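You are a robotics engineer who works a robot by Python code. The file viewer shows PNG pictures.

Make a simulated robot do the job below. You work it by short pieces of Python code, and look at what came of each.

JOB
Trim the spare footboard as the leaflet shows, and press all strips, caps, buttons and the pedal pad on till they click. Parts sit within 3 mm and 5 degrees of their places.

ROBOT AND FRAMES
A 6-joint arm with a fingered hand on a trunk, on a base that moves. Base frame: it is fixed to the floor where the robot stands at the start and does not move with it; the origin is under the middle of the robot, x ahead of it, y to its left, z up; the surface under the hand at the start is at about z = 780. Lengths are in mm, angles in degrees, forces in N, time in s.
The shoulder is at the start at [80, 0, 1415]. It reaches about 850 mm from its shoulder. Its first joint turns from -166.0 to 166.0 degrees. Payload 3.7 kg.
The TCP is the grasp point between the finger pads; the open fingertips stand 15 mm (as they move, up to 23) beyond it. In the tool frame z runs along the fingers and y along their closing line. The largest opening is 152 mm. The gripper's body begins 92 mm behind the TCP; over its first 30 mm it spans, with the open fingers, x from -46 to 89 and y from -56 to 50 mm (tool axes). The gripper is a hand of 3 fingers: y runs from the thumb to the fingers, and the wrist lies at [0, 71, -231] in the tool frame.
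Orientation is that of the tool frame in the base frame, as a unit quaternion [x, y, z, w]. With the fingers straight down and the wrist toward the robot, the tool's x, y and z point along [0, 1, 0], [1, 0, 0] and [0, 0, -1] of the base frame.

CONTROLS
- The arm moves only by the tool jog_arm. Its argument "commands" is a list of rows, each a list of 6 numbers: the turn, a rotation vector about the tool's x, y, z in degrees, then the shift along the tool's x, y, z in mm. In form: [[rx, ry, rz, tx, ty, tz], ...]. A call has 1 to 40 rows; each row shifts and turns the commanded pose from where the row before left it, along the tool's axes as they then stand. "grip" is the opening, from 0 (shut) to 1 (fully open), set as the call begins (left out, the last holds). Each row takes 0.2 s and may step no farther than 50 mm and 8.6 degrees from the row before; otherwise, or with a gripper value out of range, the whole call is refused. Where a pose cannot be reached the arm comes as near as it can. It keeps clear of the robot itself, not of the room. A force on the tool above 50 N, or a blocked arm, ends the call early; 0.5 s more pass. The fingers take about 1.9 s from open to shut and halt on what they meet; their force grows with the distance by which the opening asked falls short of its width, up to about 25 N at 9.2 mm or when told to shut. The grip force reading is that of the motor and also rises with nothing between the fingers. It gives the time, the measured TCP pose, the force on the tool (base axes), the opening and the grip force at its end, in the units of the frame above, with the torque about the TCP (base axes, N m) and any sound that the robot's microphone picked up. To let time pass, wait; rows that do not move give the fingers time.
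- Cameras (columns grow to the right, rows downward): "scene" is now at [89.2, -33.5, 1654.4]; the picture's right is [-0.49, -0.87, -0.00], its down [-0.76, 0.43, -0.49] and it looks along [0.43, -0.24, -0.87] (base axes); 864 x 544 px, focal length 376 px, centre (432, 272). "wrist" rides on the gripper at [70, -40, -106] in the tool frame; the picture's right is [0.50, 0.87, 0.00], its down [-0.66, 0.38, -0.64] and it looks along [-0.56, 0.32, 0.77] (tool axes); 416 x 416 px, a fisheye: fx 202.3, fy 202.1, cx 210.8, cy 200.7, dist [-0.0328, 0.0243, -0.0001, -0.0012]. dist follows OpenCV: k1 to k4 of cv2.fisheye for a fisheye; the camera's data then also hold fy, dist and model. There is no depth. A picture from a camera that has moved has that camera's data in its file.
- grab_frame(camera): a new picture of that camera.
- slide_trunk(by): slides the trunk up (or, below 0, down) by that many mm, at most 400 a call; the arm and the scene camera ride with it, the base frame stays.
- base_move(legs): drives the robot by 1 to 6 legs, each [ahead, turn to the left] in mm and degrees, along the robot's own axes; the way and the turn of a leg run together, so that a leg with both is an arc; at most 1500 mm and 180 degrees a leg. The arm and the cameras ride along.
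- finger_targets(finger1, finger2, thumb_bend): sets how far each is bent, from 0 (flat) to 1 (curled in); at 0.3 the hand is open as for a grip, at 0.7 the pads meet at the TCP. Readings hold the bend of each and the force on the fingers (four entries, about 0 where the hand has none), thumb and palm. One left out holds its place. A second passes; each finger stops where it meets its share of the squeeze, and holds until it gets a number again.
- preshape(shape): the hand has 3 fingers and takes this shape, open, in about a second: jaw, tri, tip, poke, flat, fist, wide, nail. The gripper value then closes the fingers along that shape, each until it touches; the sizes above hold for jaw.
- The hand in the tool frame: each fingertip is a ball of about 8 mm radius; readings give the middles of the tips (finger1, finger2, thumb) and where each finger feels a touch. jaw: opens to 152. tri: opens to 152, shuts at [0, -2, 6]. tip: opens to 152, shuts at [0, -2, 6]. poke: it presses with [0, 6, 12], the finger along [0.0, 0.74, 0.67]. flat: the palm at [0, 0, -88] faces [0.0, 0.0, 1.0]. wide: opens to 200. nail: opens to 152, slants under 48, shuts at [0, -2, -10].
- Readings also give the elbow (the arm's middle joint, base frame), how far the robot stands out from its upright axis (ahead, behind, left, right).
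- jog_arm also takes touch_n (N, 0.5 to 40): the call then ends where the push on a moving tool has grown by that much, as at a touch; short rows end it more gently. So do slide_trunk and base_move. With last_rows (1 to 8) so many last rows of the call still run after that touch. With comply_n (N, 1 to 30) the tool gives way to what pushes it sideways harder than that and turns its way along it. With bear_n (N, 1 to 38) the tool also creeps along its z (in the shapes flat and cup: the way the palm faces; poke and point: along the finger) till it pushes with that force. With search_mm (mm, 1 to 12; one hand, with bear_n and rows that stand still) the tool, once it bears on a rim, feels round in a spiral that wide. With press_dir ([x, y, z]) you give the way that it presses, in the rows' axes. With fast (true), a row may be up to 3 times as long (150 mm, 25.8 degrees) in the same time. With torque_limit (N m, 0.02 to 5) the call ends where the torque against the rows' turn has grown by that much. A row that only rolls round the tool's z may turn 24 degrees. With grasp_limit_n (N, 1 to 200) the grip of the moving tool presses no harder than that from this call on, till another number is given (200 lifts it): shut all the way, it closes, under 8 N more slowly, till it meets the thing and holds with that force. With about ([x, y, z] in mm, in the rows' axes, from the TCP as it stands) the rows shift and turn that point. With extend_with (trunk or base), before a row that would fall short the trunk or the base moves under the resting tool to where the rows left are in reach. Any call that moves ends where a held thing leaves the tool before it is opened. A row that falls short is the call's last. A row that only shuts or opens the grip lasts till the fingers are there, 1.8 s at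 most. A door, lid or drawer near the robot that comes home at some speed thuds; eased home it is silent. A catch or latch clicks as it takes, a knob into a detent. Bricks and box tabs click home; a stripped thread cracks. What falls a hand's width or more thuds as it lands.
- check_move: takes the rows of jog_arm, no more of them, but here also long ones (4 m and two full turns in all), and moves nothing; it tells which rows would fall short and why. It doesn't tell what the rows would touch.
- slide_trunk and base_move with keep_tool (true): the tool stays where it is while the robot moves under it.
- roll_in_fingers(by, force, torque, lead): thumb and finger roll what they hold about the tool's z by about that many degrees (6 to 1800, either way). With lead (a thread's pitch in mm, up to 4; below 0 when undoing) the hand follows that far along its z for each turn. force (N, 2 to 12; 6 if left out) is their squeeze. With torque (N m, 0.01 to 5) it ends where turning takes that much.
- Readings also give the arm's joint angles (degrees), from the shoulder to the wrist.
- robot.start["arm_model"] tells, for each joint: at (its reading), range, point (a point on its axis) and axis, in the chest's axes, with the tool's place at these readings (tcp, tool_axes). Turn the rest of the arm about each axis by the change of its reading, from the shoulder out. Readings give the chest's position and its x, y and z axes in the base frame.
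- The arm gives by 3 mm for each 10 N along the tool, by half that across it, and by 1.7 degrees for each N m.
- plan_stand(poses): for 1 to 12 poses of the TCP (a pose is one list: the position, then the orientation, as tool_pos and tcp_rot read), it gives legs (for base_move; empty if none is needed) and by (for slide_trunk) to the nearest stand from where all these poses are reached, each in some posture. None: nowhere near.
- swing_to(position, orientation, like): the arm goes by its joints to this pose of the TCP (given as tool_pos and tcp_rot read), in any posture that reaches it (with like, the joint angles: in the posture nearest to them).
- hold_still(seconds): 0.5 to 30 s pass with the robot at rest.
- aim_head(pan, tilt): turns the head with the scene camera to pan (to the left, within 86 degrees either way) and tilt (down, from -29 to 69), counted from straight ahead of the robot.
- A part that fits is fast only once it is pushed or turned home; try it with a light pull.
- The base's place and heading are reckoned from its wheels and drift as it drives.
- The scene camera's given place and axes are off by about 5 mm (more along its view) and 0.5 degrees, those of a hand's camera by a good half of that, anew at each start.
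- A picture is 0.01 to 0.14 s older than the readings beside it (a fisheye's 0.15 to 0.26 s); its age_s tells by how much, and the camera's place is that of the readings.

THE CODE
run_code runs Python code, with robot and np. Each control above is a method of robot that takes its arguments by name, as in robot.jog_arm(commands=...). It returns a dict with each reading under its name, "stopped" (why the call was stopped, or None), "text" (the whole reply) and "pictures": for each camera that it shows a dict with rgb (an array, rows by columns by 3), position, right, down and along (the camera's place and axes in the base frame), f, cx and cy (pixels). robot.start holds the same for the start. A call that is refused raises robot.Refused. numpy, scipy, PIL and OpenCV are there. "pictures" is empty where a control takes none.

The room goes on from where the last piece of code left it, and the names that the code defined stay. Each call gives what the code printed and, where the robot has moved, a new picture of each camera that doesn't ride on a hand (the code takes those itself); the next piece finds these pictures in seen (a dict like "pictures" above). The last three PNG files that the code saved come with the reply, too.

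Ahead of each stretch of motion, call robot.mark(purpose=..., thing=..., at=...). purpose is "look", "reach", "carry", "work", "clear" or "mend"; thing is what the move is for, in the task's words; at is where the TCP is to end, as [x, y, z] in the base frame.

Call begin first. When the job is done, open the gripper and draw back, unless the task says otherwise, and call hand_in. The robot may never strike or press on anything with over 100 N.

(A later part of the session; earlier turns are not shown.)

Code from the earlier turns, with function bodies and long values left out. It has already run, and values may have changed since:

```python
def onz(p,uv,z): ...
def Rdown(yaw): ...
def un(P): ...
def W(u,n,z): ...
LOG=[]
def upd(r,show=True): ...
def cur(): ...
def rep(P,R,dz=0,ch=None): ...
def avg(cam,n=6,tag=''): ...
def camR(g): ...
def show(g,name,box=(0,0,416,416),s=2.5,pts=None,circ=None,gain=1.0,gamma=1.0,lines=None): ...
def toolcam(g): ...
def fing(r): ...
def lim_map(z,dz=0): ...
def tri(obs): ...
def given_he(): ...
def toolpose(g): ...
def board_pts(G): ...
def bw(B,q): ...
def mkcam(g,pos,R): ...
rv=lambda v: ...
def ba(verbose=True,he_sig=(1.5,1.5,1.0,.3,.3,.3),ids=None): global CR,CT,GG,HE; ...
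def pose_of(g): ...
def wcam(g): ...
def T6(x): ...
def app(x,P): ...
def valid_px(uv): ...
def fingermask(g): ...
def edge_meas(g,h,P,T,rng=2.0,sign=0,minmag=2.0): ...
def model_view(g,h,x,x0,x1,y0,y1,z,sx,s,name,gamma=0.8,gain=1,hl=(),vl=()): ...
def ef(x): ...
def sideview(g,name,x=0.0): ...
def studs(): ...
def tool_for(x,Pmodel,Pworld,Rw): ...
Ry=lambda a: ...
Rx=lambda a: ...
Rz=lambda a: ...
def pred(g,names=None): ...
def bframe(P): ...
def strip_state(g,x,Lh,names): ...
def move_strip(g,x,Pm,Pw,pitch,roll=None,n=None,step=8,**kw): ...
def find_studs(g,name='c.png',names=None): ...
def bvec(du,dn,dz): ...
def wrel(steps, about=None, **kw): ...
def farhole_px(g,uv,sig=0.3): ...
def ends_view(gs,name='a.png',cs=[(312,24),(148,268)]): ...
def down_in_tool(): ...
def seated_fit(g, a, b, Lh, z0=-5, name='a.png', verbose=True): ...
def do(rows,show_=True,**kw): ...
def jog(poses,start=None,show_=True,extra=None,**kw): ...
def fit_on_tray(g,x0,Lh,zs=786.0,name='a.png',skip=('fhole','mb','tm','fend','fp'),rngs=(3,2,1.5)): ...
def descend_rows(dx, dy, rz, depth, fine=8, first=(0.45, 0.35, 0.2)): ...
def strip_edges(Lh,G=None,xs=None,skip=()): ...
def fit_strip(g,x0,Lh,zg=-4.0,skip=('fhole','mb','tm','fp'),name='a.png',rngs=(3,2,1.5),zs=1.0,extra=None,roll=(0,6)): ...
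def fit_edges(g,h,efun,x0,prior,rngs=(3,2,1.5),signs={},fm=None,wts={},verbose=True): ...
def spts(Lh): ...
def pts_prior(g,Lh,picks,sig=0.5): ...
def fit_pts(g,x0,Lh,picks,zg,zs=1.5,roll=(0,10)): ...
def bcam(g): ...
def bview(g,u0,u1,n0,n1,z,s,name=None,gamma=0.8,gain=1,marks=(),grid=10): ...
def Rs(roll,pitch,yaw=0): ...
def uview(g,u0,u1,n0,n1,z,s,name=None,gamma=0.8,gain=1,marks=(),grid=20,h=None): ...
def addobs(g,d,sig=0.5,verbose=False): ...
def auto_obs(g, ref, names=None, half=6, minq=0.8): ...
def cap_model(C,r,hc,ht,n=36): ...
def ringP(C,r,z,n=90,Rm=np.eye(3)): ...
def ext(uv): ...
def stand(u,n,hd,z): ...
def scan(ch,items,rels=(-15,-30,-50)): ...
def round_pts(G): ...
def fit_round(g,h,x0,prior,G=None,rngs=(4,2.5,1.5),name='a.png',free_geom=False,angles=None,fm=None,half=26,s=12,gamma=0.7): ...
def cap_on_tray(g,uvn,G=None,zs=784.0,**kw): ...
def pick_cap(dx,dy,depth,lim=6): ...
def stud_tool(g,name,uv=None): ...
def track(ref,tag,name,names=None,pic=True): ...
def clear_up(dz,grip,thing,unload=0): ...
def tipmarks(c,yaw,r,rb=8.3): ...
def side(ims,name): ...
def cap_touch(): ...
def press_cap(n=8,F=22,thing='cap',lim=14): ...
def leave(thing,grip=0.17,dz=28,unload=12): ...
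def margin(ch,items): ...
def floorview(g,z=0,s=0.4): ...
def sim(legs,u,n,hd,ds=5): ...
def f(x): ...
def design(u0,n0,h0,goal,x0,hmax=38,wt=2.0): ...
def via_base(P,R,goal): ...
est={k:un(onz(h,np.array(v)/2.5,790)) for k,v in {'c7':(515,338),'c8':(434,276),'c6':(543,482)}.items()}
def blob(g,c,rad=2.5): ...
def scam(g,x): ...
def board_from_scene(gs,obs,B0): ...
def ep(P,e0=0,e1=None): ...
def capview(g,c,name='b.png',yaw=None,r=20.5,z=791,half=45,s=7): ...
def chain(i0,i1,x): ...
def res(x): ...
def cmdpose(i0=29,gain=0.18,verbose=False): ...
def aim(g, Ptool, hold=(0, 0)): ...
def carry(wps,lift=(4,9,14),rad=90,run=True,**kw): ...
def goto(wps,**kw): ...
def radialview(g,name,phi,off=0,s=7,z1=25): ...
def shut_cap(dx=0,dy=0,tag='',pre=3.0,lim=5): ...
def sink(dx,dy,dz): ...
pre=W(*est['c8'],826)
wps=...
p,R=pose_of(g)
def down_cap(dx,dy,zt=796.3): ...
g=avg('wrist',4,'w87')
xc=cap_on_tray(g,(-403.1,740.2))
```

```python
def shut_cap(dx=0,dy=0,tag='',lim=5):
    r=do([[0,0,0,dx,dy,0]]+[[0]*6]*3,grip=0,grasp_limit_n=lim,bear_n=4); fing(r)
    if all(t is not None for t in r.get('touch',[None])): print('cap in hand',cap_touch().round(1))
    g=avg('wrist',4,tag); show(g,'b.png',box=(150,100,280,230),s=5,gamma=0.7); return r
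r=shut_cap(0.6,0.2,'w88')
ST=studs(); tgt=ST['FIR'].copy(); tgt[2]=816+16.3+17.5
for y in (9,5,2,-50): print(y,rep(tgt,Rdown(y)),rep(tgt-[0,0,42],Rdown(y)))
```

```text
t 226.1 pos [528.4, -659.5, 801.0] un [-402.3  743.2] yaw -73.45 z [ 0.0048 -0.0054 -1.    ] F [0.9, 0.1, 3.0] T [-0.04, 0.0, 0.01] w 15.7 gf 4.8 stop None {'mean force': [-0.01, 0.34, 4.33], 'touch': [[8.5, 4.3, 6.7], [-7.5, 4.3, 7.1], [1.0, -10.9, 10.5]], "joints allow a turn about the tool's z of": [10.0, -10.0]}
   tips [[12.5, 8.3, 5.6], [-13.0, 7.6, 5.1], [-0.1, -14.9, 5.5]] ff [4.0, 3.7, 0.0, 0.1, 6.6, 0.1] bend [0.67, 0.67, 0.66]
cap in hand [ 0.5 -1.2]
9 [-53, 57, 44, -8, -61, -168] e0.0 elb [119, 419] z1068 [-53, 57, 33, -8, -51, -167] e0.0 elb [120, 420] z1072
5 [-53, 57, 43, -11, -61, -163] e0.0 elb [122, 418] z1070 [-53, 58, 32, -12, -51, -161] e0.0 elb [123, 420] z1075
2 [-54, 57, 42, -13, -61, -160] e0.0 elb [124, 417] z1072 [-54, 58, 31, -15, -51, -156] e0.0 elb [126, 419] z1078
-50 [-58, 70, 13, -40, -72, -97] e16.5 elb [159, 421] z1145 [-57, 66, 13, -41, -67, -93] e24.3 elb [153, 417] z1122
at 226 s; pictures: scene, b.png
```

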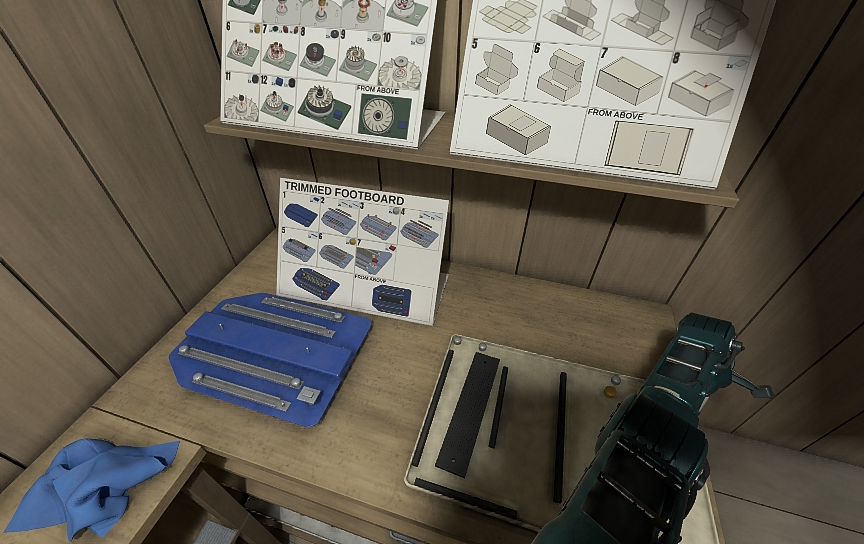

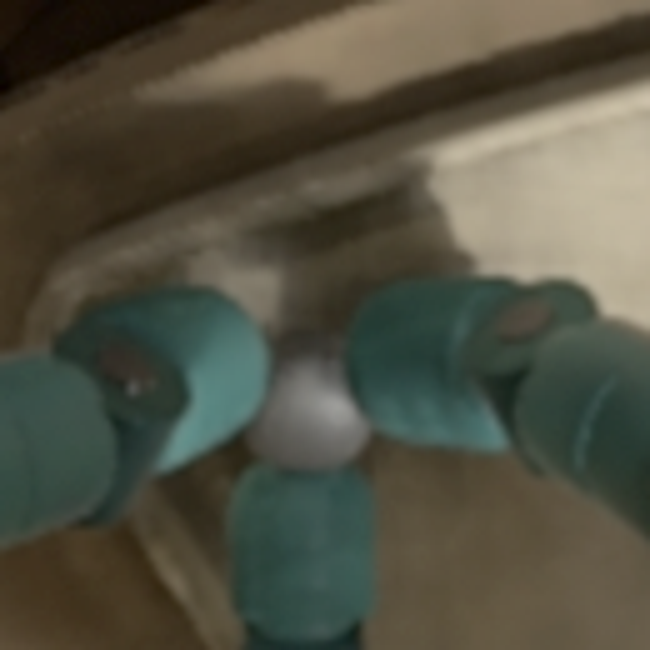

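```python
def lift_check(thing='cap',rows=(5,8,8)):
    r=do([[0,0,0,0,0,-a] for a in rows]); fing(r)
    ok=(not r['stopped']) and all(t is not None for t in r.get('touch',[None]))
    if ok: print('hold',cap_touch().round(1),'z',np.mean([t[2] for t in r['touch']]).round(1)); ok=np.mean([t[2] for t in r['touch']])<9.3
    return ok
robot.mark(purpose='carry',thing='cap',at=[float(v) for v in (tgt-[0,0,26]).round(0)])
if lift_check():
    hold=cap_touch()*0.6; tgt=ST['FIR']-Rdown(7)@np.r_[hold,0]; tgt[2]=816+16.3+17.5
    wps=[(W(-375,740,832),Rdown(-72)),(W(-200,730,842),Rdown(-56)),(W(30,705,852),Rdown(-28)),(W(250,682,866),Rdown(-2)),(tgt+[0,0,12],Rdown(7)),(tgt,Rdown(7))]
    r=goto(wps)
g=avg('wrist',6,'w89'); show(g,'b.png',gamma=0.7,pts=list(pred(g).values())); find_studs(g)
```

```text
t 227.0 pos [528.1, -659.6, 818.6] un [-402.5  742.9] yaw -73.68 z [ 0.0042 -0.0014 -1.    ] F [-0.2, -0.2, -0.5] T [-0.01, 0.0, 0.03] w 15.7 gf 4.7 stop None {'touch': [[8.0, 3.7, 7.5], [-7.9, 3.7, 6.8], [-0.1, -8.1, 7.1]], "joints allow a turn about the tool's z of": [20.0, -10.0]}
   tips [[12.5, 8.3, 5.6], [-12.1, 7.5, 4.6], [-0.1, -14.9, 5.5]] ff [3.7, 3.0, 0.0, 0.0, 3.8, 0.0] bend [0.67, 0.67, 0.66]
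hold [0.  0.5] z 7.1
max err 0.0 J6min -86 J7 -166..-154 J4min 42 elbow zmin 963 (n 409)
[[-384, 740, 827], [-350, 738, 832], [-310, 736, 836], [-269, 734, 838], [-228, 731, 840], [-188, 728, 842], [-147, 724, 844], [-107, 720, 846], [-66, 715, 848], [-26, 711, 850], [15, 707, 852], [56, 702, 854], [96, 698, 856], [137, 694, 859], [177, 690, 861], [218, 685, 863], [258, 681, 864], [299, 678, 864], [327, 675, 860], [334, 675, 850]]
t 230.7 pos [706.8, -107.0, 861.6] un [176.1 692.8] yaw -10.87 z [-5.6e-03  5.0e-04 -1.0e+00] F [0.3, 0.1, 0.5] T [0.04, -0.03, -0.03] w 3.3 gf 0.1 stop stopped in row 17: the held thing left the tool; the commanded pose is now the measured one {"joints allow a turn about the tool's z of": [90.0, 0.0], 'stopped in row 17': 'the held thing left the tool; the commanded pose is now the measured one'}
   tips [[9.1, 5.1, 5.9], [-9.6, 5.0, 5.8], [-0.5, -10.1, 7.0]] ff [0.0, 0.0, 0.1, 0.0, 0.1, 0.1] bend [0.69, 0.69, 0.7]
{'FOL': [81.5, 274.3], 'FOR': [108.9, 228.1], 'FIL': [94.2, 292.5], 'FIR': [140.5, 245.2], 'CR': [177.0, 280.7], 'NIL': [143.1, 311.5], 'NOR': [236.3, 286.6]}
at 231 s; pictures: scene, b.png, c.png
```

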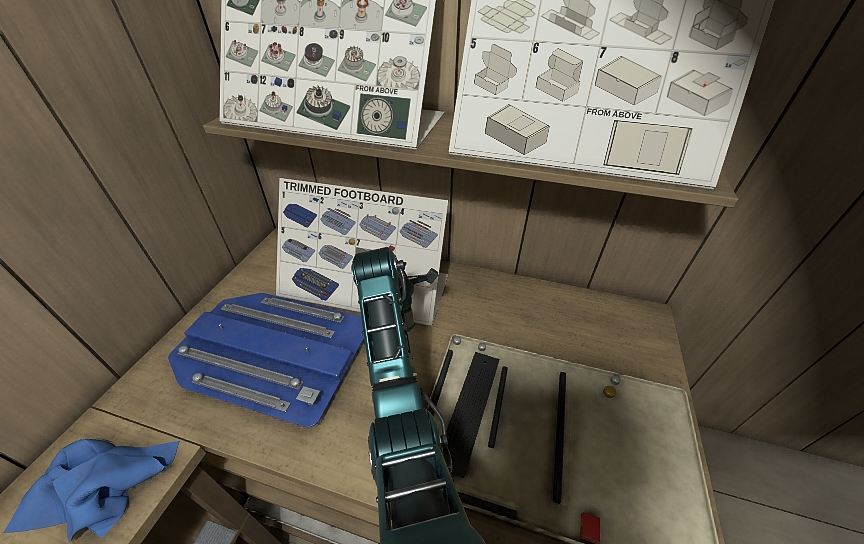

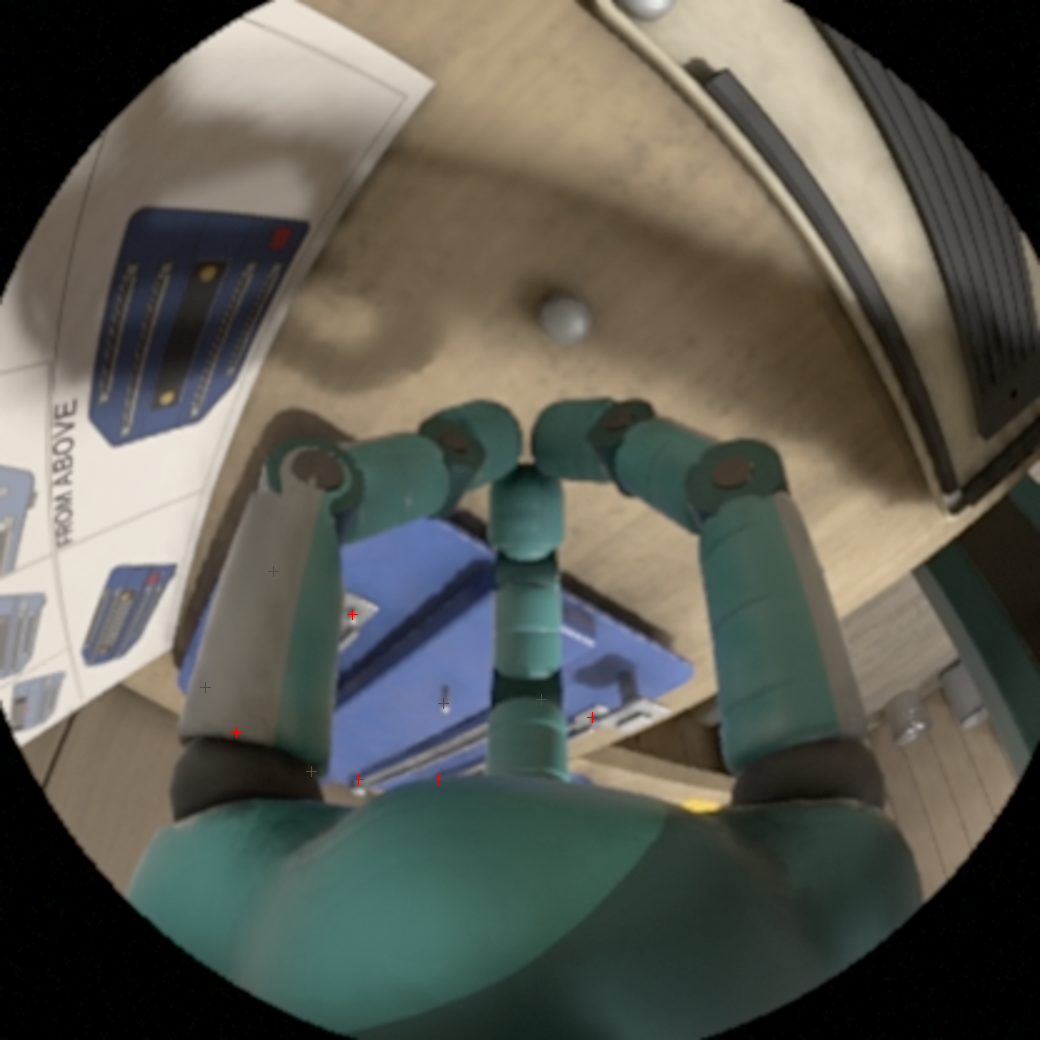

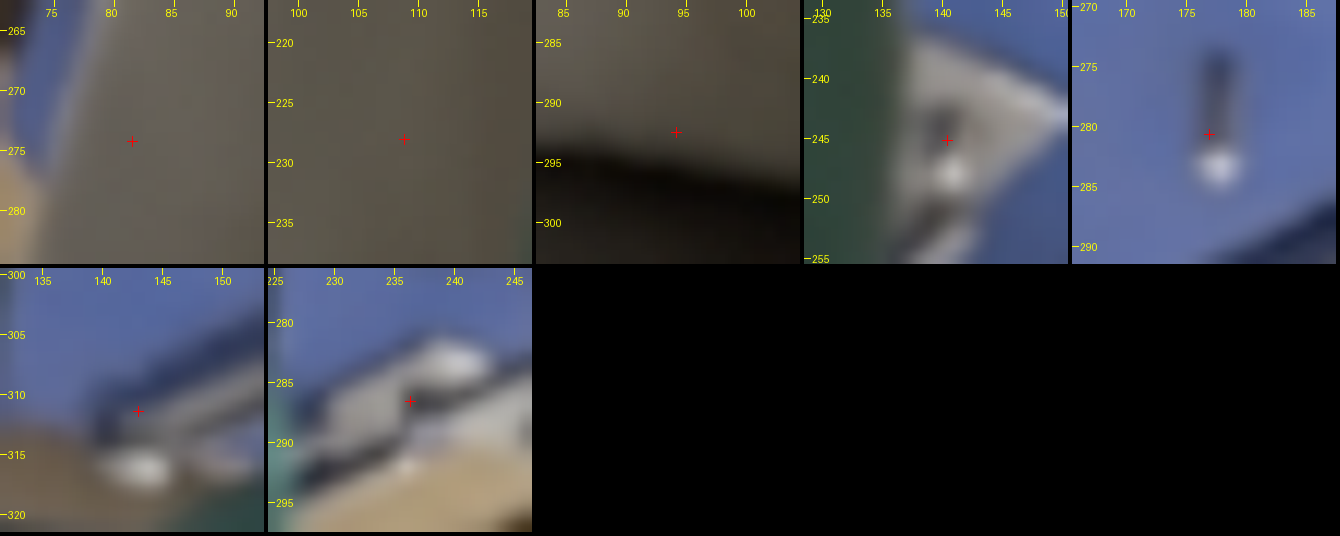

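```python
g89=g
for l in LOG:
    if l['time']<48 and l.get('touch'): print(l['time'],l['shape'],l['tool_pos'][2],'F',l['wrist_force'][2],'w',l['gripper_width'],'gf',l['grip_force'],'tips',l['fingertips'],'touch',l['touch'],'ff',l['finger forces'])
print()
for l in LOG:
    if l['time']>123 and l.get('touch') and all(t is not None for t in l['touch']) and l['grip_force']>2: print(l['time'],l['tool_pos'][2],'F',l['wrist_force'][2],'w',l['gripper_width'],'gf',l['grip_force'],'tip r',[round(float(np.hypot(*t[:2])),1) for t in l['fingertips']],'z',[t[2] for t in l['fingertips']],'touch z',[t[2] for t in l['touch']],'ff',[l['finger forces'][i] for i in (0,1,4)])
xc=cap_on_tray(g,un(onz(wcam(g),(226,127),786)),zs=780)
```

```text
18.7 nail 781.7 F 0.1 w 42.9 gf 0.0 tips [[25.6, 15.0, -10.7], [-26.6, 16.0, -10.1], [0.2, -30.0, -10.2]] touch [None, None, [0.1, -29.5, -2.3]] ff [0.2, 0.1, 0.0, 0.1, 0.4, 0.0]
20.0 nail 781.6 F 3.0 w 27.3 gf 0.0 tips [[15.3, 8.3, -9.7], [-19.9, 11.3, -10.2], [0.3, -25.2, -10.1]] touch [[14.4, 5.8, -4.1], None, [-0.3, -19.5, -6.4]] ff [3.9, 0.0, 0.0, 0.0, 1.5, 0.1]
20.9 nail 781.5 F 2.2 w 23.3 gf 8.2 tips [[13.0, 7.0, -10.7], [-15.2, 9.1, -12.3], [-0.4, -24.6, -9.8]] touch [[11.1, 0.9, -5.3], [-12.6, 1.0, -7.6], [-0.3, -18.0, -9.3]] ff [7.3, 2.9, 0.1, 0.0, 10.8, 0.1]
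22.6 nail 834.3 F -1.7 w 22.5 gf 8.0 tips [[12.4, 6.6, -10.5], [-14.3, 8.2, -12.4], [-0.4, -24.6, -9.8]] touch [[10.8, 0.4, -5.4], [-11.9, 1.2, -4.3], [0.2, -18.1, -7.5]] ff [7.6, 2.7, 0.1, 0.0, 10.1, 0.0]
26.9 nail 876.9 F -0.2 w 22.2 gf 8.1 tips [[12.4, 6.6, -10.5], [-15.2, 8.7, -12.1], [-0.4, -24.6, -9.8]] touch [[10.6, 0.4, -6.6], [-12.0, 2.4, -3.9], [1.6, -18.0, -7.2]] ff [6.5, 2.2, 0.1, 0.1, 8.6, 0.0]
28.8 nail 858.0 F -0.4 w 22.2 gf 8.2 tips [[12.4, 6.6, -10.5], [-15.2, 8.7, -12.1], [-0.4, -24.6, -9.8]] touch [[11.0, 0.1, -6.5], [-12.7, 2.1, -4.8], [1.7, -17.8, -6.9]] ff [6.4, 2.0, 0.0, 0.0, 8.4, 0.1]
29.8 nail 844.5 F -1.3 w 22.3 gf 8.4 tips [[12.4, 6.6, -10.5], [-14.8, 9.2, -12.0], [-0.4, -24.6, -9.8]] touch [[11.5, -1.2, -6.9], [-12.4, 1.7, -4.7], [2.7, -18.4, -7.5]] ff [6.4, 2.2, 0.1, 0.2, 8.5, 0.1]
31.7 nail 832.9 F -0.3 w 22.3 gf 7.7 tips [[12.4, 6.6, -10.5], [-14.8, 9.2, -12.0], [-0.4, -24.6, -9.8]] touch [[11.6, 0.0, -6.1], [-13.1, 2.3, -4.4], [2.0, -17.6, -7.9]] ff [5.6, 3.0, 0.0, 0.0, 8.5, 0.0]
33.2 nail 828.0 F -0.1 w 22.4 gf 7.8 tips [[12.4, 6.6, -10.5], [-15.2, 9.0, -10.5], [-0.4, -24.6, -9.8]] touch [[11.7, 0.3, -6.6], [-13.4, 2.2, -5.6], [2.2, -18.2, -7.4]] ff [6.2, 2.3, 0.1, 0.0, 8.4, 0.0]
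34.9 nail 812.4 F 0.3 w 22.3 gf 8.5 tips [[12.4, 6.6, -10.5], [-15.5, 8.2, -11.5], [-0.4, -24.6, -9.8]] touch [[11.3, 0.1, -4.4], [-14.2, 1.6, -5.9], [2.6, -18.0, -6.2]] ff [6.5, 3.5, 0.0, 0.1, 8.8, 0.0]
36.4 nail 810.5 F 0.4 w 22.4 gf 7.9 tips [[12.4, 6.6, -10.5], [-16.2, 9.7, -12.1], [-0.4, -24.6, -9.8]] touch [[10.7, -0.4, -4.5], [-13.2, 2.2, -6.4], [2.2, -18.0, -5.7]] ff [8.6, 3.8, 0.0, 0.1, 9.5, 0.0]
38.1 nail 810.6 F 3.5 w 22.4 gf 8.0 tips [[12.4, 6.6, -10.5], [-15.0, 9.4, -11.7], [-0.4, -24.6, -9.8]] touch [[10.5, 0.7, -5.2], [-13.9, 2.2, -6.5], [2.1, -18.0, -6.1]] ff [12.6, 2.8, 0.1, 0.0, 9.6, 0.0]
39.4 nail 810.1 F 0.8 w 21.8 gf 7.8 tips [[12.4, 6.6, -10.5], [-15.0, 9.4, -11.7], [-0.4, -24.6, -9.8]] touch [[9.6, -0.4, -4.4], [-15.3, 2.2, -5.4], [2.3, -17.5, -4.3]] ff [10.0, 3.6, 0.0, 0.0, 10.3, 0.1]
45.4 nail 810.4 F 24.8 w 0.1 gf 8.5 tips [[6.3, 4.2, -11.2], [-5.7, 3.0, -10.5], [0.1, -7.1, -10.8]] touch [[4.2, 5.2, -5.7], None, [0.3, -4.5, -7.0]] ff [37.3, 0.0, 0.0, 0.0, 20.7, 0.1]
46.8 nail 810.1 F 38.8 w 0.9 gf 8.0 tips [[6.3, 4.2, -11.2], [-6.0, 4.0, -12.0], [0.1, -7.1, -10.8]] touch [None, None, [-1.3, -4.1, -7.2]] ff [0.1, 0.1, 0.0, 0.0, 25.2, 0.0]

125.1 801.1 F 0.7 w 14.3 gf 5.6 tip r [15.3, 14.8, 15.2] z [5.3, 6.0, 6.0] touch z [7.2, 7.7, 7.0] ff [5.1, 5.6, 5.3]
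126.4 832.4 F 0.6 w 14.3 gf 5.4 tip r [15.3, 14.8, 15.2] z [5.3, 6.0, 6.0] touch z [8.6, 7.9, 7.7] ff [4.9, 5.1, 5.1]
130.5 850.5 F 0.1 w 13.9 gf 6.0 tip r [15.3, 14.8, 15.2] z [5.3, 6.0, 6.0] touch z [7.9, 8.4, 8.0] ff [4.2, 4.8, 4.7]
131.5 838.6 F -0.9 w 13.2 gf 6.3 tip r [15.3, 14.8, 13.6] z [5.3, 6.0, 5.6] touch z [7.5, 8.0, 8.3] ff [3.9, 4.4, 4.5]
133.6 831.6 F 1.4 w 13.6 gf 5.8 tip r [15.3, 14.8, 15.0] z [5.3, 6.0, 6.2] touch z [8.4, 7.6, 7.9] ff [4.2, 4.9, 5.0]
134.1 831.5 F 2.1 w 13.6 gf 6.3 tip r [15.3, 14.8, 13.6] z [5.3, 6.0, 6.5] touch z [7.4, 8.7, 7.5] ff [4.3, 4.9, 5.1]
136.0 826.6 F 0.6 w 13.7 gf 5.5 tip r [13.3, 14.8, 15.1] z [6.3, 6.0, 6.2] touch z [8.0, 7.9, 8.2] ff [4.2, 4.8, 4.7]
137.7 823.9 F 8.9 w 13.9 gf 5.9 tip r [14.9, 15.0, 15.1] z [5.7, 6.0, 6.2] touch z [7.6, 7.2, 8.3] ff [8.1, 6.6, 8.0]
139.5 820.7 F 22.4 w 16.6 gf 14.4 tip r [14.2, 12.6, 15.5] z [4.0, 5.0, 4.8] touch z [7.2, 5.4, 6.4] ff [25.5, 15.2, 22.4]
141.0 823.1 F 5.0 w 15.4 gf 7.3 tip r [14.3, 13.6, 15.1] z [5.1, 5.1, 6.1] touch z [6.2, 6.8, 8.0] ff [7.8, 6.8, 9.1]
142.2 828.5 F 4.1 w 13.9 gf 5.1 tip r [10.4, 11.7, 9.9] z [3.3, 4.3, 3.6] touch z [12.5, 11.8, 10.0] ff [3.5, 3.9, 1.1]
152.1 800.5 F 1.0 w 13.7 gf 6.3 tip r [14.7, 16.1, 14.0] z [6.5, 5.7, 6.0] touch z [6.7, 7.2, 8.1] ff [5.2, 5.2, 5.2]
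156.8 847.8 F -0.1 w 13.4 gf 6.3 tip r [14.3, 15.4, 14.0] z [6.4, 6.5, 6.0] touch z [7.7, 7.7, 8.1] ff [4.2, 4.3, 4.4]
157.7 838.0 F 0.2 w 13.4 gf 5.9 tip r [14.3, 15.4, 14.0] z [6.4, 6.5, 6.0] touch z [8.3, 7.8, 8.0] ff [4.2, 4.3, 4.4]
159.6 829.3 F 5.6 w 12.3 gf 4.8 tip r [9.8, 12.2, 10.2] z [4.1, 4.2, 3.9] touch z [12.1, 11.0, 10.3] ff [4.4, 3.8, 1.5]
161.2 827.4 F 21.4 w 13.8 gf 4.6 tip r [9.8, 11.7, 10.2] z [4.1, 3.0, 3.9] touch z [10.3, 9.7, 8.9] ff [14.9, 7.5, 4.3]
171.2 799.6 F 1.1 w 17.2 gf 5.0 tip r [7.7, 17.9, 17.5] z [5.1, 5.7, 4.5] touch z [7.1, 7.2, 6.4] ff [2.1, 3.9, 3.0]
175.6 800.0 F 3.1 w 14.1 gf 5.3 tip r [15.0, 14.6, 14.4] z [6.2, 6.5, 6.1] touch z [7.1, 6.5, 6.7] ff [5.0, 5.1, 4.9]
179.0 849.7 F -0.6 w 13.9 gf 4.9 tip r [15.0, 14.6, 14.4] z [6.2, 6.5, 6.1] touch z [7.2, 7.4, 7.8] ff [3.8, 3.9, 3.8]
180.1 834.5 F 0.0 w 13.9 gf 5.0 tip r [15.0, 14.6, 14.4] z [6.2, 6.5, 6.1] touch z [7.7, 7.7, 7.4] ff [3.7, 3.8, 3.6]
182.0 827.1 F 0.2 w 14.1 gf 3.8 tip r [15.0, 14.9, 14.4] z [6.2, 6.6, 6.1] touch z [8.6, 6.4, 6.9] ff [3.6, 4.7, 3.3]
183.7 820.7 F 22.6 w 15.3 gf 14.0 tip r [13.7, 14.9, 13.1] z [4.5, 4.3, 5.6] touch z [8.6, 7.2, 5.4] ff [22.0, 20.0, 15.9]
184.4 824.5 F 4.9 w 15.2 gf 13.8 tip r [14.3, 13.6, 13.1] z [5.8, 4.9, 5.6] touch z [7.5, 7.1, 6.6] ff [13.4, 12.3, 11.9]
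199.7 800.0 F 1.8 w 16.4 gf 5.4 tip r [14.8, 14.3, 16.6] z [6.0, 4.9, 6.0] touch z [6.9, 7.5, 7.3] ff [4.3, 4.4, 3.8]
204.7 798.3 F 3.3 w 15.3 gf 5.2 tip r [15.1, 15.3, 15.4] z [5.9, 6.0, 6.1] touch z [9.0, 6.6, 10.0] ff [5.0, 4.4, 5.1]
205.7 818.3 F 0.2 w 14.8 gf 4.8 tip r [15.1, 14.6, 15.4] z [5.9, 5.9, 6.1] touch z [8.3, 8.4, 8.1] ff [3.5, 3.2, 3.5]
210.2 849.4 F 0.5 w 14.8 gf 4.6 tip r [14.9, 14.6, 13.8] z [4.8, 5.9, 6.1] touch z [8.4, 7.3, 8.3] ff [3.4, 2.8, 3.1]
211.3 836.9 F 0.1 w 14.8 gf 4.5 tip r [14.9, 13.9, 13.8] z [4.8, 4.9, 6.1] touch z [7.7, 7.5, 7.9] ff [3.0, 2.8, 2.9]
213.0 831.1 F 2.6 w 15.8 gf 4.5 tip r [14.9, 13.9, 13.8] z [4.8, 4.9, 6.1] touch z [7.4, 6.7, 8.0] ff [3.8, 3.0, 4.4]
214.7 826.2 F 0.1 w 15.4 gf 4.9 tip r [14.9, 13.9, 13.8] z [4.8, 4.9, 6.1] touch z [7.5, 7.6, 8.0] ff [3.3, 3.1, 3.3]
216.4 824.8 F 21.4 w 16.2 gf 14.1 tip r [13.8, 13.5, 11.5] z [4.6, 4.6, 4.7] touch z [6.7, 7.0, 8.1] ff [13.4, 22.8, 19.8]
217.3 823.9 F 2.6 w 15.2 gf 13.8 tip r [13.8, 14.2, 11.5] z [4.6, 5.2, 4.7] touch z [6.9, 5.8, 7.3] ff [10.5, 10.7, 10.7]
226.1 801.0 F 3.0 w 15.7 gf 4.8 tip r [15.0, 15.1, 14.9] z [5.6, 5.1, 5.5] touch z [6.7, 7.1, 10.5] ff [4.0, 3.7, 6.6]
227.0 818.6 F -0.5 w 15.7 gf 4.7 tip r [15.0, 14.2, 14.9] z [5.6, 4.6, 5.5] touch z [7.5, 6.8, 7.1] ff [3.7, 3.0, 3.8]
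round fit [18.95  6.28 82.14  0.31 -0.1   0.  ] n 33 median 0.21 mad 0.36
  world [156.4 688.7]
at 231 s; pictures: a.png
```

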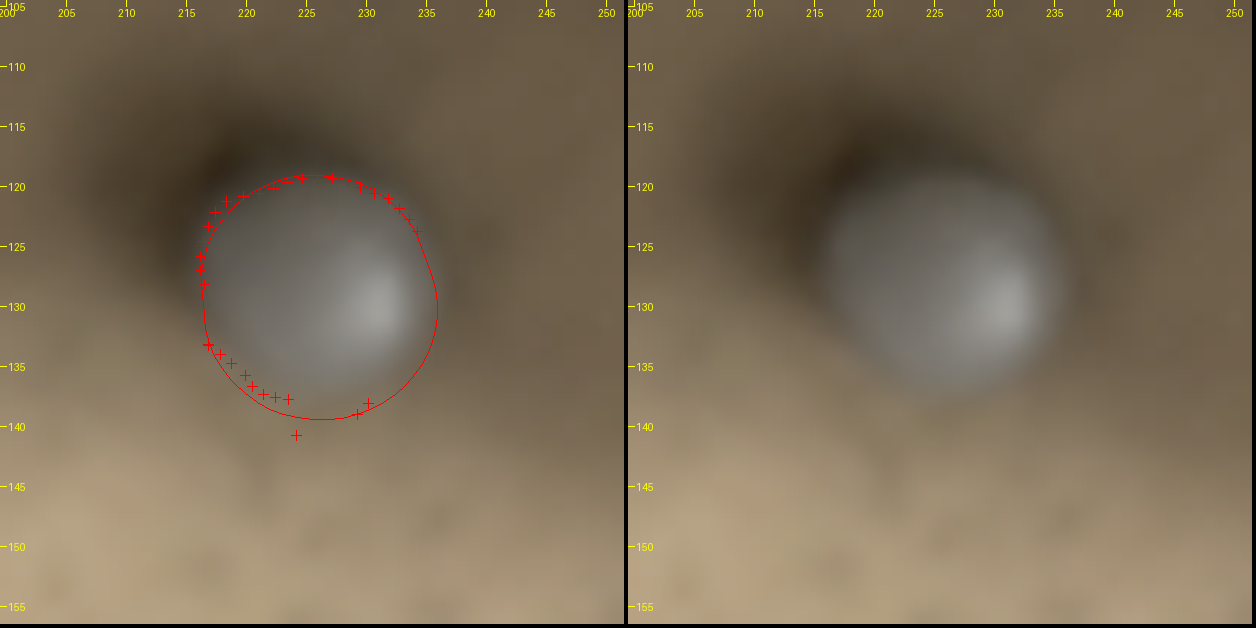

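```python
cf=np.array([156.4,688.7]); ST=studs()
for dz in (0,-45):
    print(dz)
    print(' pick',rep(W(*cf,776),Rdown(-23),dz=dz))
    for y in (-16,-23): print(' FIR',y,rep(ST['FIR']+[0,0,20],Rdown(y),dz=dz),rep(ST['FIR']-[0,0,14],Rdown(y),dz=dz))
    print(' NOR',rep(ST['NOR']+[0,0,45],Rdown(-47),dz=dz),rep(ST['NOR']+[0,0,20],Rdown(-47),dz=dz),rep(ST['NOR']-[0,0,14],Rdown(-47),dz=dz))
    print(' c6',rep(W(-300,754,780),Rdown(-85),dz=dz))
print(cur()[0],un(cur()[0]))
```

```text
0
 pick [-41, 36, 69, -20, -70, -149] e0.0 elb [26, 391] z972
 FIR -16 [-56, 65, 20, -29, -56, -132] e0.0 elb [142, 422] z1117 [-56, 65, 13, -32, -49, -127] e6.3 elb [141, 422] z1116
 FIR -23 [-56, 68, 13, -34, -56, -121] e3.1 elb [148, 423] z1135 [-56, 65, 13, -35, -52, -119] e10.1 elb [143, 420] z1116
 NOR [-73, 43, 74, -43, -108, -110] e0.0 elb [140, 311] z1000 [-73, 41, 72, -42, -105, -108] e0.0 elb [135, 308] z994 [-73, 40, 67, -41, -101, -103] e0.0 elb [129, 306] z988
 c6 [5, 51, 41, -31, -65, -127] e0.0 elb [-166, 468] z1038
-45
 pick [-41, 38, 76, -19, -78, -152] e0.0 elb [30, 398] z934
 FIR -16 [-56, 63, 36, -26, -68, -139] e0.0 elb [138, 418] z1057 [-56, 64, 27, -27, -60, -134] e0.0 elb [139, 420] z1063
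 FIR -23 [-56, 66, 30, -30, -68, -130] e0.0 elb [145, 420] z1074 [-56, 69, 13, -33, -57, -122] e1.1 elb [149, 424] z1096
 NOR [-73, 46, 78, -45, -114, -116] e0.0 elb [151, 317] z970 [-73, 44, 76, -43, -111, -113] e0.0 elb [144, 313] z961 [-73, 42, 73, -42, -107, -109] e0.0 elb [137, 309] z952
 c6 [5, 50, 51, -29, -74, -132] e0.0 elb [-166, 467] z992
[ 706.8 -107.   861.6] [176.10323275 692.82240972]
at 231 s; pictures: none, as the robot has not moved
```

```python
robot.mark(purpose='mend',thing='cap',at=[float(v) for v in W(*cf,778).round(0)])
r=upd(robot.preshape(shape='nail'))
p0,R0=cmdpose(); P=W(*cf,858); poses=[(p0+(P-p0)*k,Rz(-7*k)@R0) for k in (0.15,0.4,0.65,0.85,1.0)]; poses[-1]=(P,Rdown(-18))
r=jog(poses,start=(p0,R0),grip=0.19); fing(r)
r=upd(robot.slide_trunk(by=-50)); fing(r)
g=avg('wrist',6,'w90'); xc=cap_on_tray(g,cf,zs=780); show(g,'b.png',gamma=0.7); d=aim(g,xc[:3])
```

```text
t 231.6 pos [707.0, -106.3, 860.6] un [176.8 692.7] yaw -10.87 z [-0.0062 -0.0051 -1.    ] F [0.2, 0.2, -0.4] T [0.01, -0.03, 0.03] w 141.0 gf 0.0 stop None {}
t 233.3 pos [693.0, -122.9, 856.6] un [156.1 686.3] yaw -17.82 z [-4.4e-03 -7.0e-04 -1.0e+00] F [-0.5, 0.3, 0.1] T [0.0, -0.02, 0.0] w 74.0 gf 0.0 stop None {"joints allow a turn about the tool's z of": [100.0, -10.0]}
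   tips [[31.9, 17.6, -2.2], [-33.7, 20.3, 0.7], [0.8, -50.8, 5.5]] ff [0.0, 0.0, 0.0, 0.1, 0.0, 0.0] bend [0.57, 0.54, 0.47]
t 235.0 pos [694.1, -121.9, 806.9] un [157.4 686.9] yaw -17.66 z [-0.0025 -0.0068 -1.    ] F [-0.5, -0.4, 0.2] T [-0.01, 0.0, 0.01] w 29.0 gf 0.1 stop None {}
   tips [[19.0, 10.7, -10.2], [-19.1, 11.2, -10.0], [0.1, -23.0, -9.8]] ff [0.0, 0.0, 0.0, 0.0, 0.1, 0.1] bend [0.68, 0.69, 0.55]
round fit [ 1.49 -3.7  26.72  0.07 -0.3   0.  ] n 40 median 0.01 mad 0.28
  world [156.5 689.6]
seen [ 1.5 -3.7 26.7] from commanded [ 1.1 -0.5 27.6]
at 235 s; pictures: scene, a.png, b.png
```

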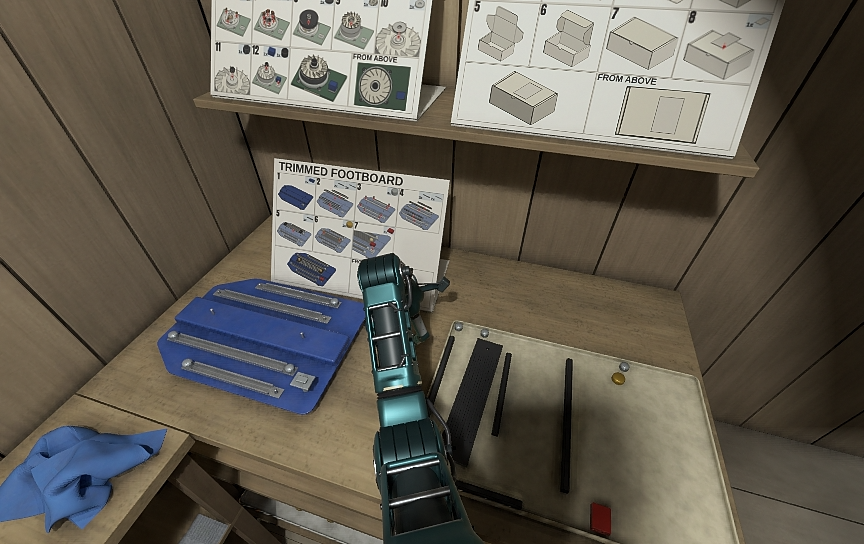

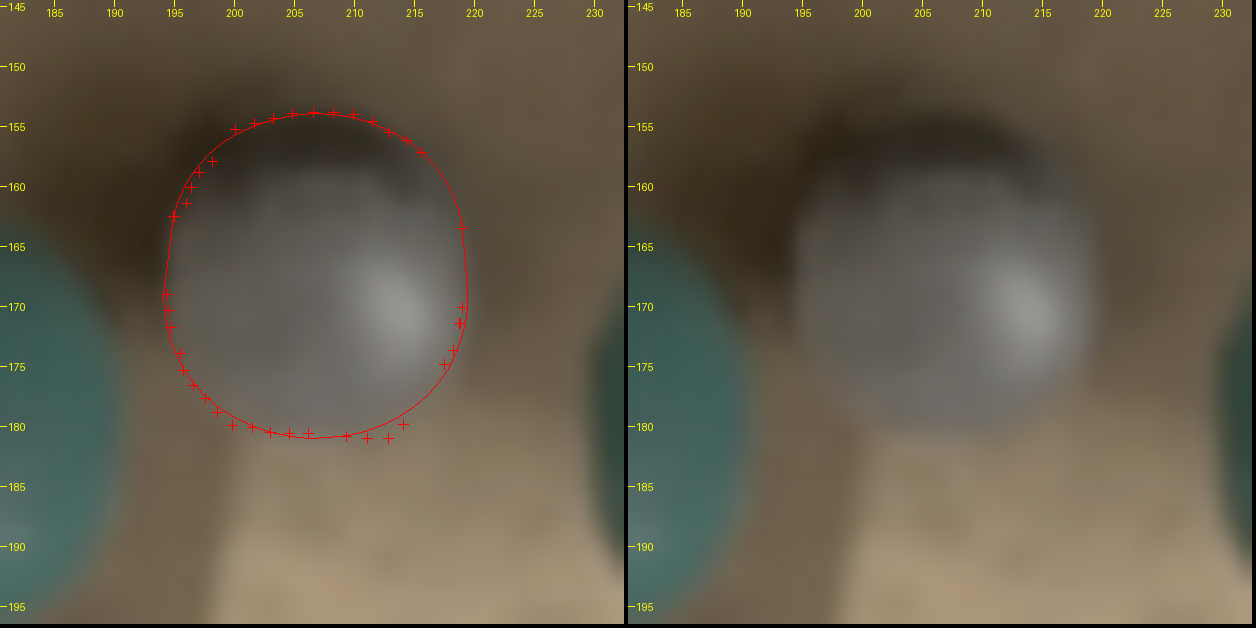

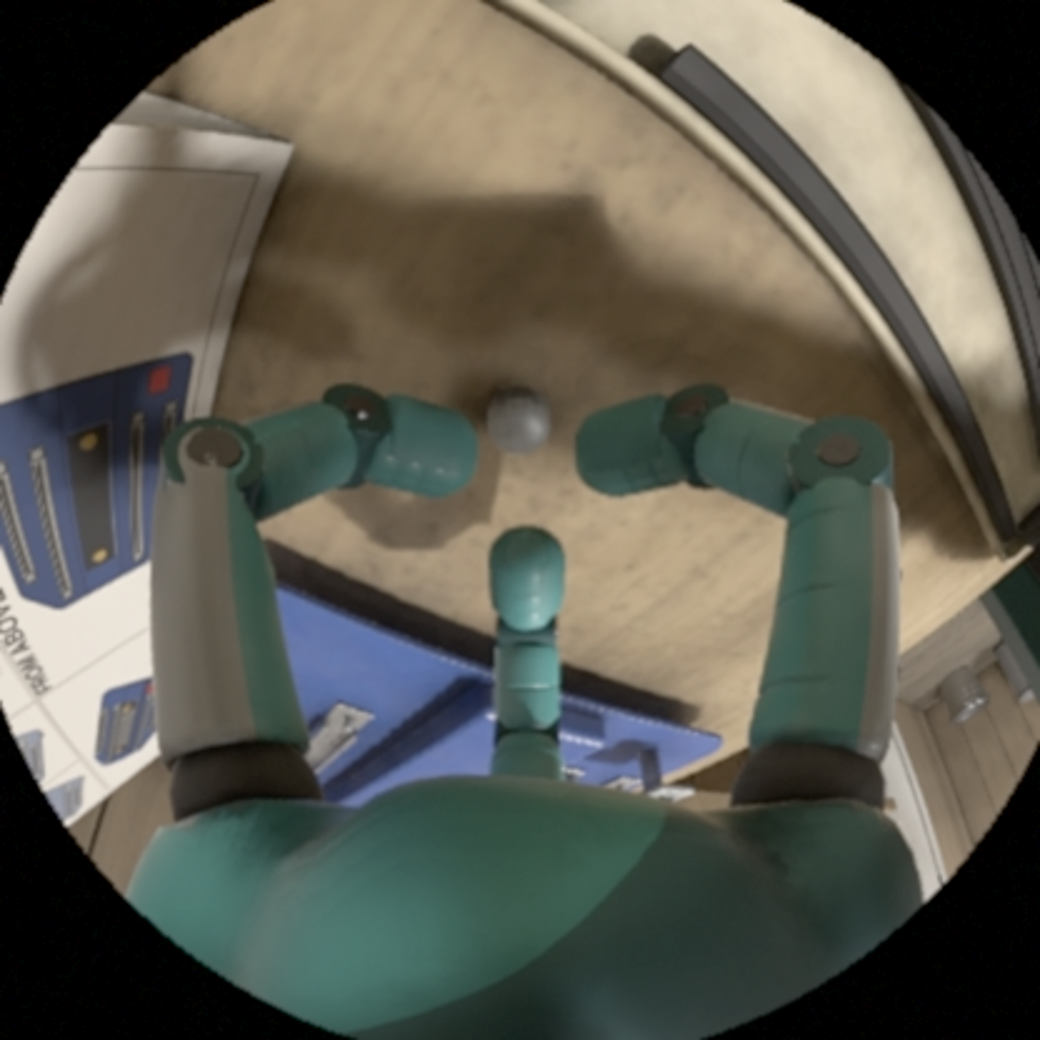

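```python
r=down_cap(1.2,-2.0,zt=775.3)
g=avg('wrist',4,'w91'); p,R=pose_of(g); xc=cap_on_tray(g,(156.5,689.6),zs=p[2]+2.3)
```

```text
t 237.1 pos [697.6, -124.9, 778.6] un [156.  691.3] yaw -17.73 z [ 0.0012 -0.0016 -1.    ] F [1.0, -0.6, 4.8] T [-0.02, -0.05, 0.0] w 29.6 gf 0.0 stop None {'touch': [[18.3, 11.3, -2.2], [-18.6, 10.6, -1.1], [0.4, -22.0, -2.0]], "joints allow a turn about the tool's z of": [90.0, -10.0]}
   tips [[19.0, 10.7, -10.2], [-19.1, 11.2, -10.0], [0.0, -21.6, -9.7]] ff [1.6, 1.3, 0.0, 0.0, 2.0, 0.1] bend [0.69, 0.69, 0.55]
round fit [-0.12 -0.72 -2.4  -0.1  -0.09 -0.  ] n 36 median -0.12 mad 0.16
  world [157.1 690.7]
at 237 s; pictures: scene, a.png
```

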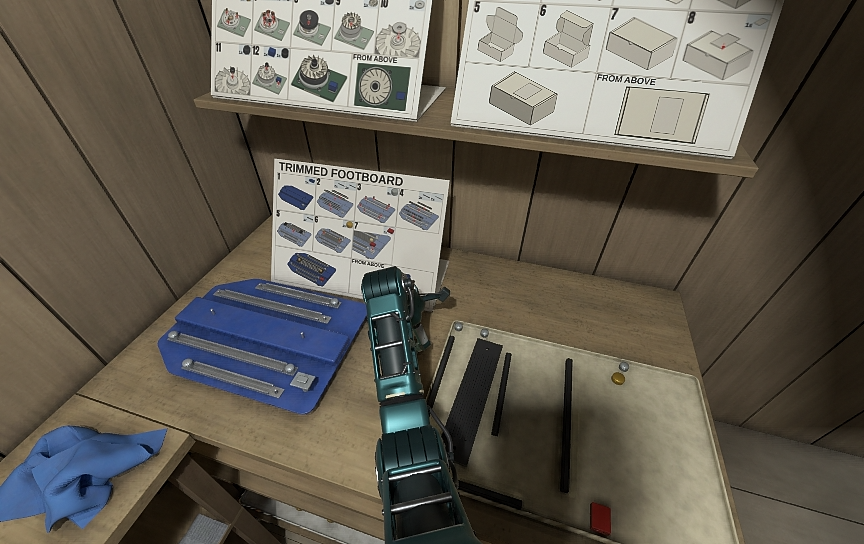

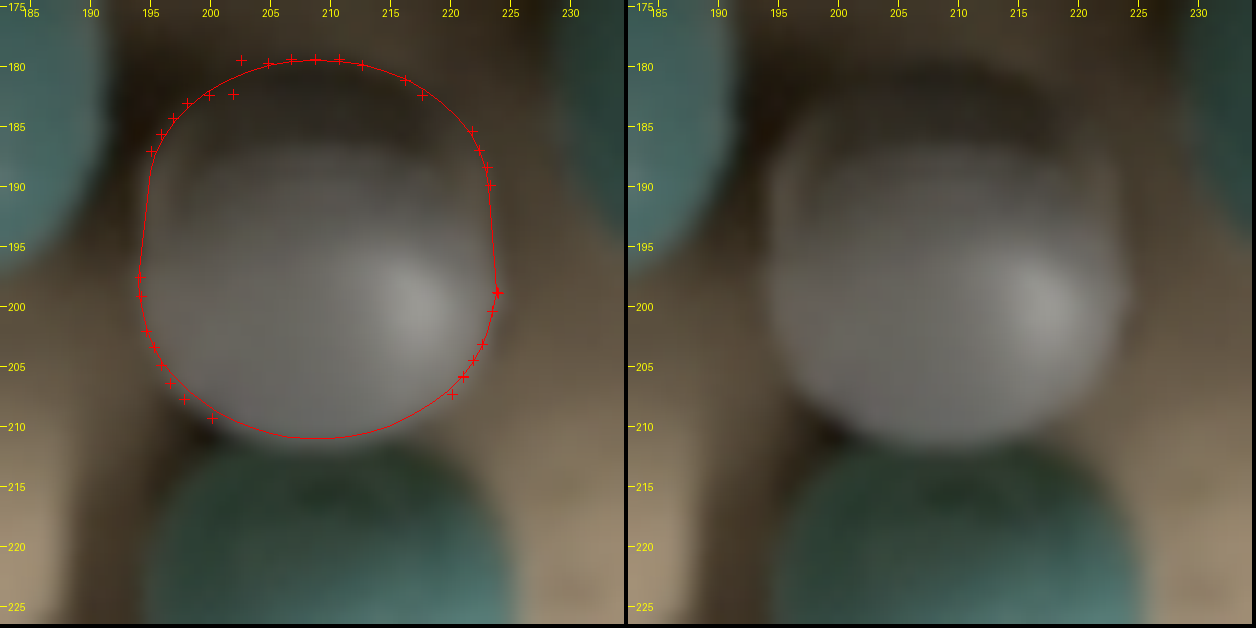

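```python
def shut_nail(tag,dx=0,dy=0,n=5,lim=5):
    r=do([[0,0,0,dx,dy,0]]+[[0]*6]*(n-1),grip=0,grasp_limit_n=lim,bear_n=3); fing(r); return r
r=shut_nail('w92')
g=avg('wrist',4,'w92'); I1=show(g,None,box=(150,130,280,260),s=5,gamma=0.7)
ok=all(t is not None for t in r.get('touch',[None])) and r['grip_force']>2
if ok:
    robot.mark(purpose='carry',thing='cap',at=[float(v) for v in ST['FIR'].round(0)])
    r=do([[0,0,0,0,0,-6],[0,0,0,0,0,-8],[0,0,0,0,0,-8]]); fing(r); print(cap_touch())
g=avg('wrist',6,'w93'); side([I1,show(g,None,box=(150,130,280,260),s=5,gamma=0.7)],'b.png')
```

```text
t 238.5 pos [696.6, -124.0, 776.5] un [156.5 690. ] yaw -17.82 z [-4.4e-03 -7.0e-04 -1.0e+00] F [1.0, 0.9, 1.1] T [-0.01, 0.01, -0.03] w 16.3 gf 5.3 stop None {'mean force': [0.2, 0.1, 3.84], 'touch': [[7.5, 4.5, -10.4], [-9.3, 5.1, -8.8], [1.0, -10.5, -12.2]], "joints allow a turn about the tool's z of": [90.0, -10.0]}
   tips [[13.9, 7.2, -10.9], [-12.8, 7.5, -10.6], [-0.4, -16.4, -11.8]] ff [3.8, 4.7, 0.0, 0.1, 3.0, 0.0] bend [0.73, 0.72, 0.58]
t 239.5 pos [696.8, -123.0, 800.4] un [157.5 689.8] yaw -17.82 z [-0.0016 -0.0012 -1.    ] F [0.3, -0.3, 0.1] T [0.0, 0.02, -0.02] w 15.6 gf 5.7 stop None {'touch': [[7.1, 3.7, -10.9], [-8.0, 4.1, -10.6], [0.4, -10.2, -12.4]], "joints allow a turn about the tool's z of": [90.0, -10.0]}
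   tips [[13.2, 6.8, -10.1], [-12.7, 7.4, -9.5], [-0.4, -16.4, -11.8]] ff [3.0, 3.1, 0.0, 0.0, 2.7, 0.1] bend [0.72, 0.72, 0.58]
[-0.58406407 -1.16091876]
at 240 s; pictures: scene, b.png
```

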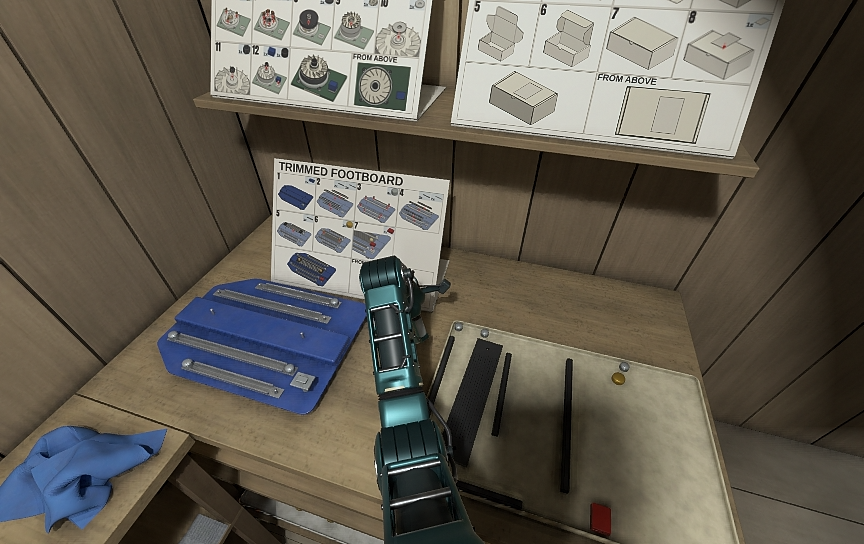

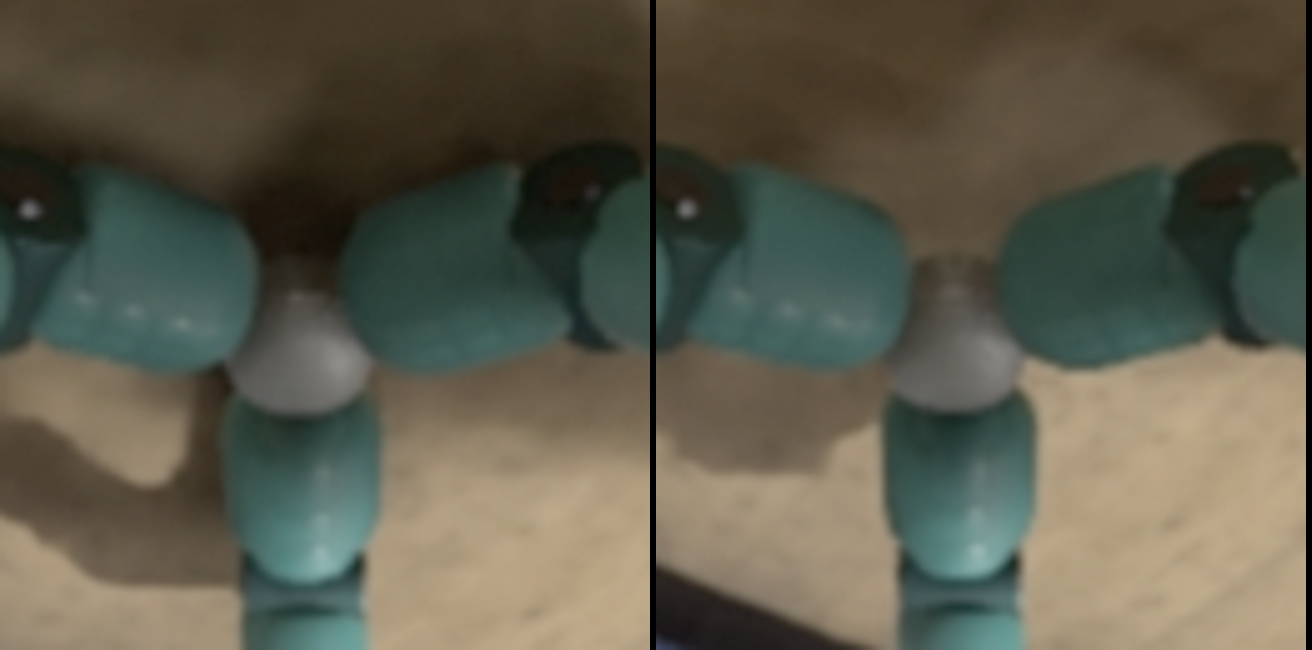

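```python
xh=fit_round(g,toolcam(g),[-0.4,-1,-3,0,0,0],lambda x:np.r_[(x[2]+3)/0.4,x[3:6]/2],name='a.png',rngs=(2.5,1.5))
hold=(cap_touch()+xh[:2])/2; print(hold)
tgt=ST['FIR']-Rdown(-17)@np.r_[hold,0]; tgt[2]=816-3+17.5
wps=[(W(185,688,828),Rdown(-17.5)),(W(270,680,842),Rdown(-17)),(tgt+[0,0,10],Rdown(-17)),(tgt,Rdown(-17))]
r=goto(wps,rad=50)
g=avg('wrist',6,'w94'); show(g,'b.png',gamma=0.7,pts=list(pred(g).values())); find_studs(g)
```

```text
round fit [-0.12 -0.64 -3.02  0.14 -0.28 -0.06] n 12 median -0.01 mad 0.11
[-0.35391351 -0.89840215]
max err 0.0 J6min -84 J7 -158..-138 J4min 38 elbow zmin 942 (n 409)
[[170, 689, 813], [196, 687, 828], [231, 684, 836], [266, 680, 840], [302, 677, 841], [327, 674, 839], [333, 674, 830]]
t 241.6 pos [749.9, 43.9, 827.9] un [331.9 673.9] yaw -17.15 z [ 0.0024 -0.0032 -1.    ] F [0.7, 0.9, -0.2] T [0.02, -0.04, -0.02] w 15.6 gf 4.7 stop None {'touch': [[7.5, 4.1, -10.3], [-8.5, 3.1, -10.5], [0.5, -9.2, -11.2]], "joints allow a turn about the tool's z of": [10.0, -20.0]}
   tips [[14.2, 8.0, -10.6], [-12.8, 6.3, -10.8], [0.4, -16.1, -10.6]] ff [2.9, 3.2, 0.0, 0.1, 2.6, 0.1] bend [0.73, 0.73, 0.58]
{'FOL': [95.4, 264.0], 'FOR': [148.2, 142.8], 'FIR': [207.5, 176.6], 'CR': [270.6, 242.2]}
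at 242 s; pictures: scene, a.png, b.png, c.png
```

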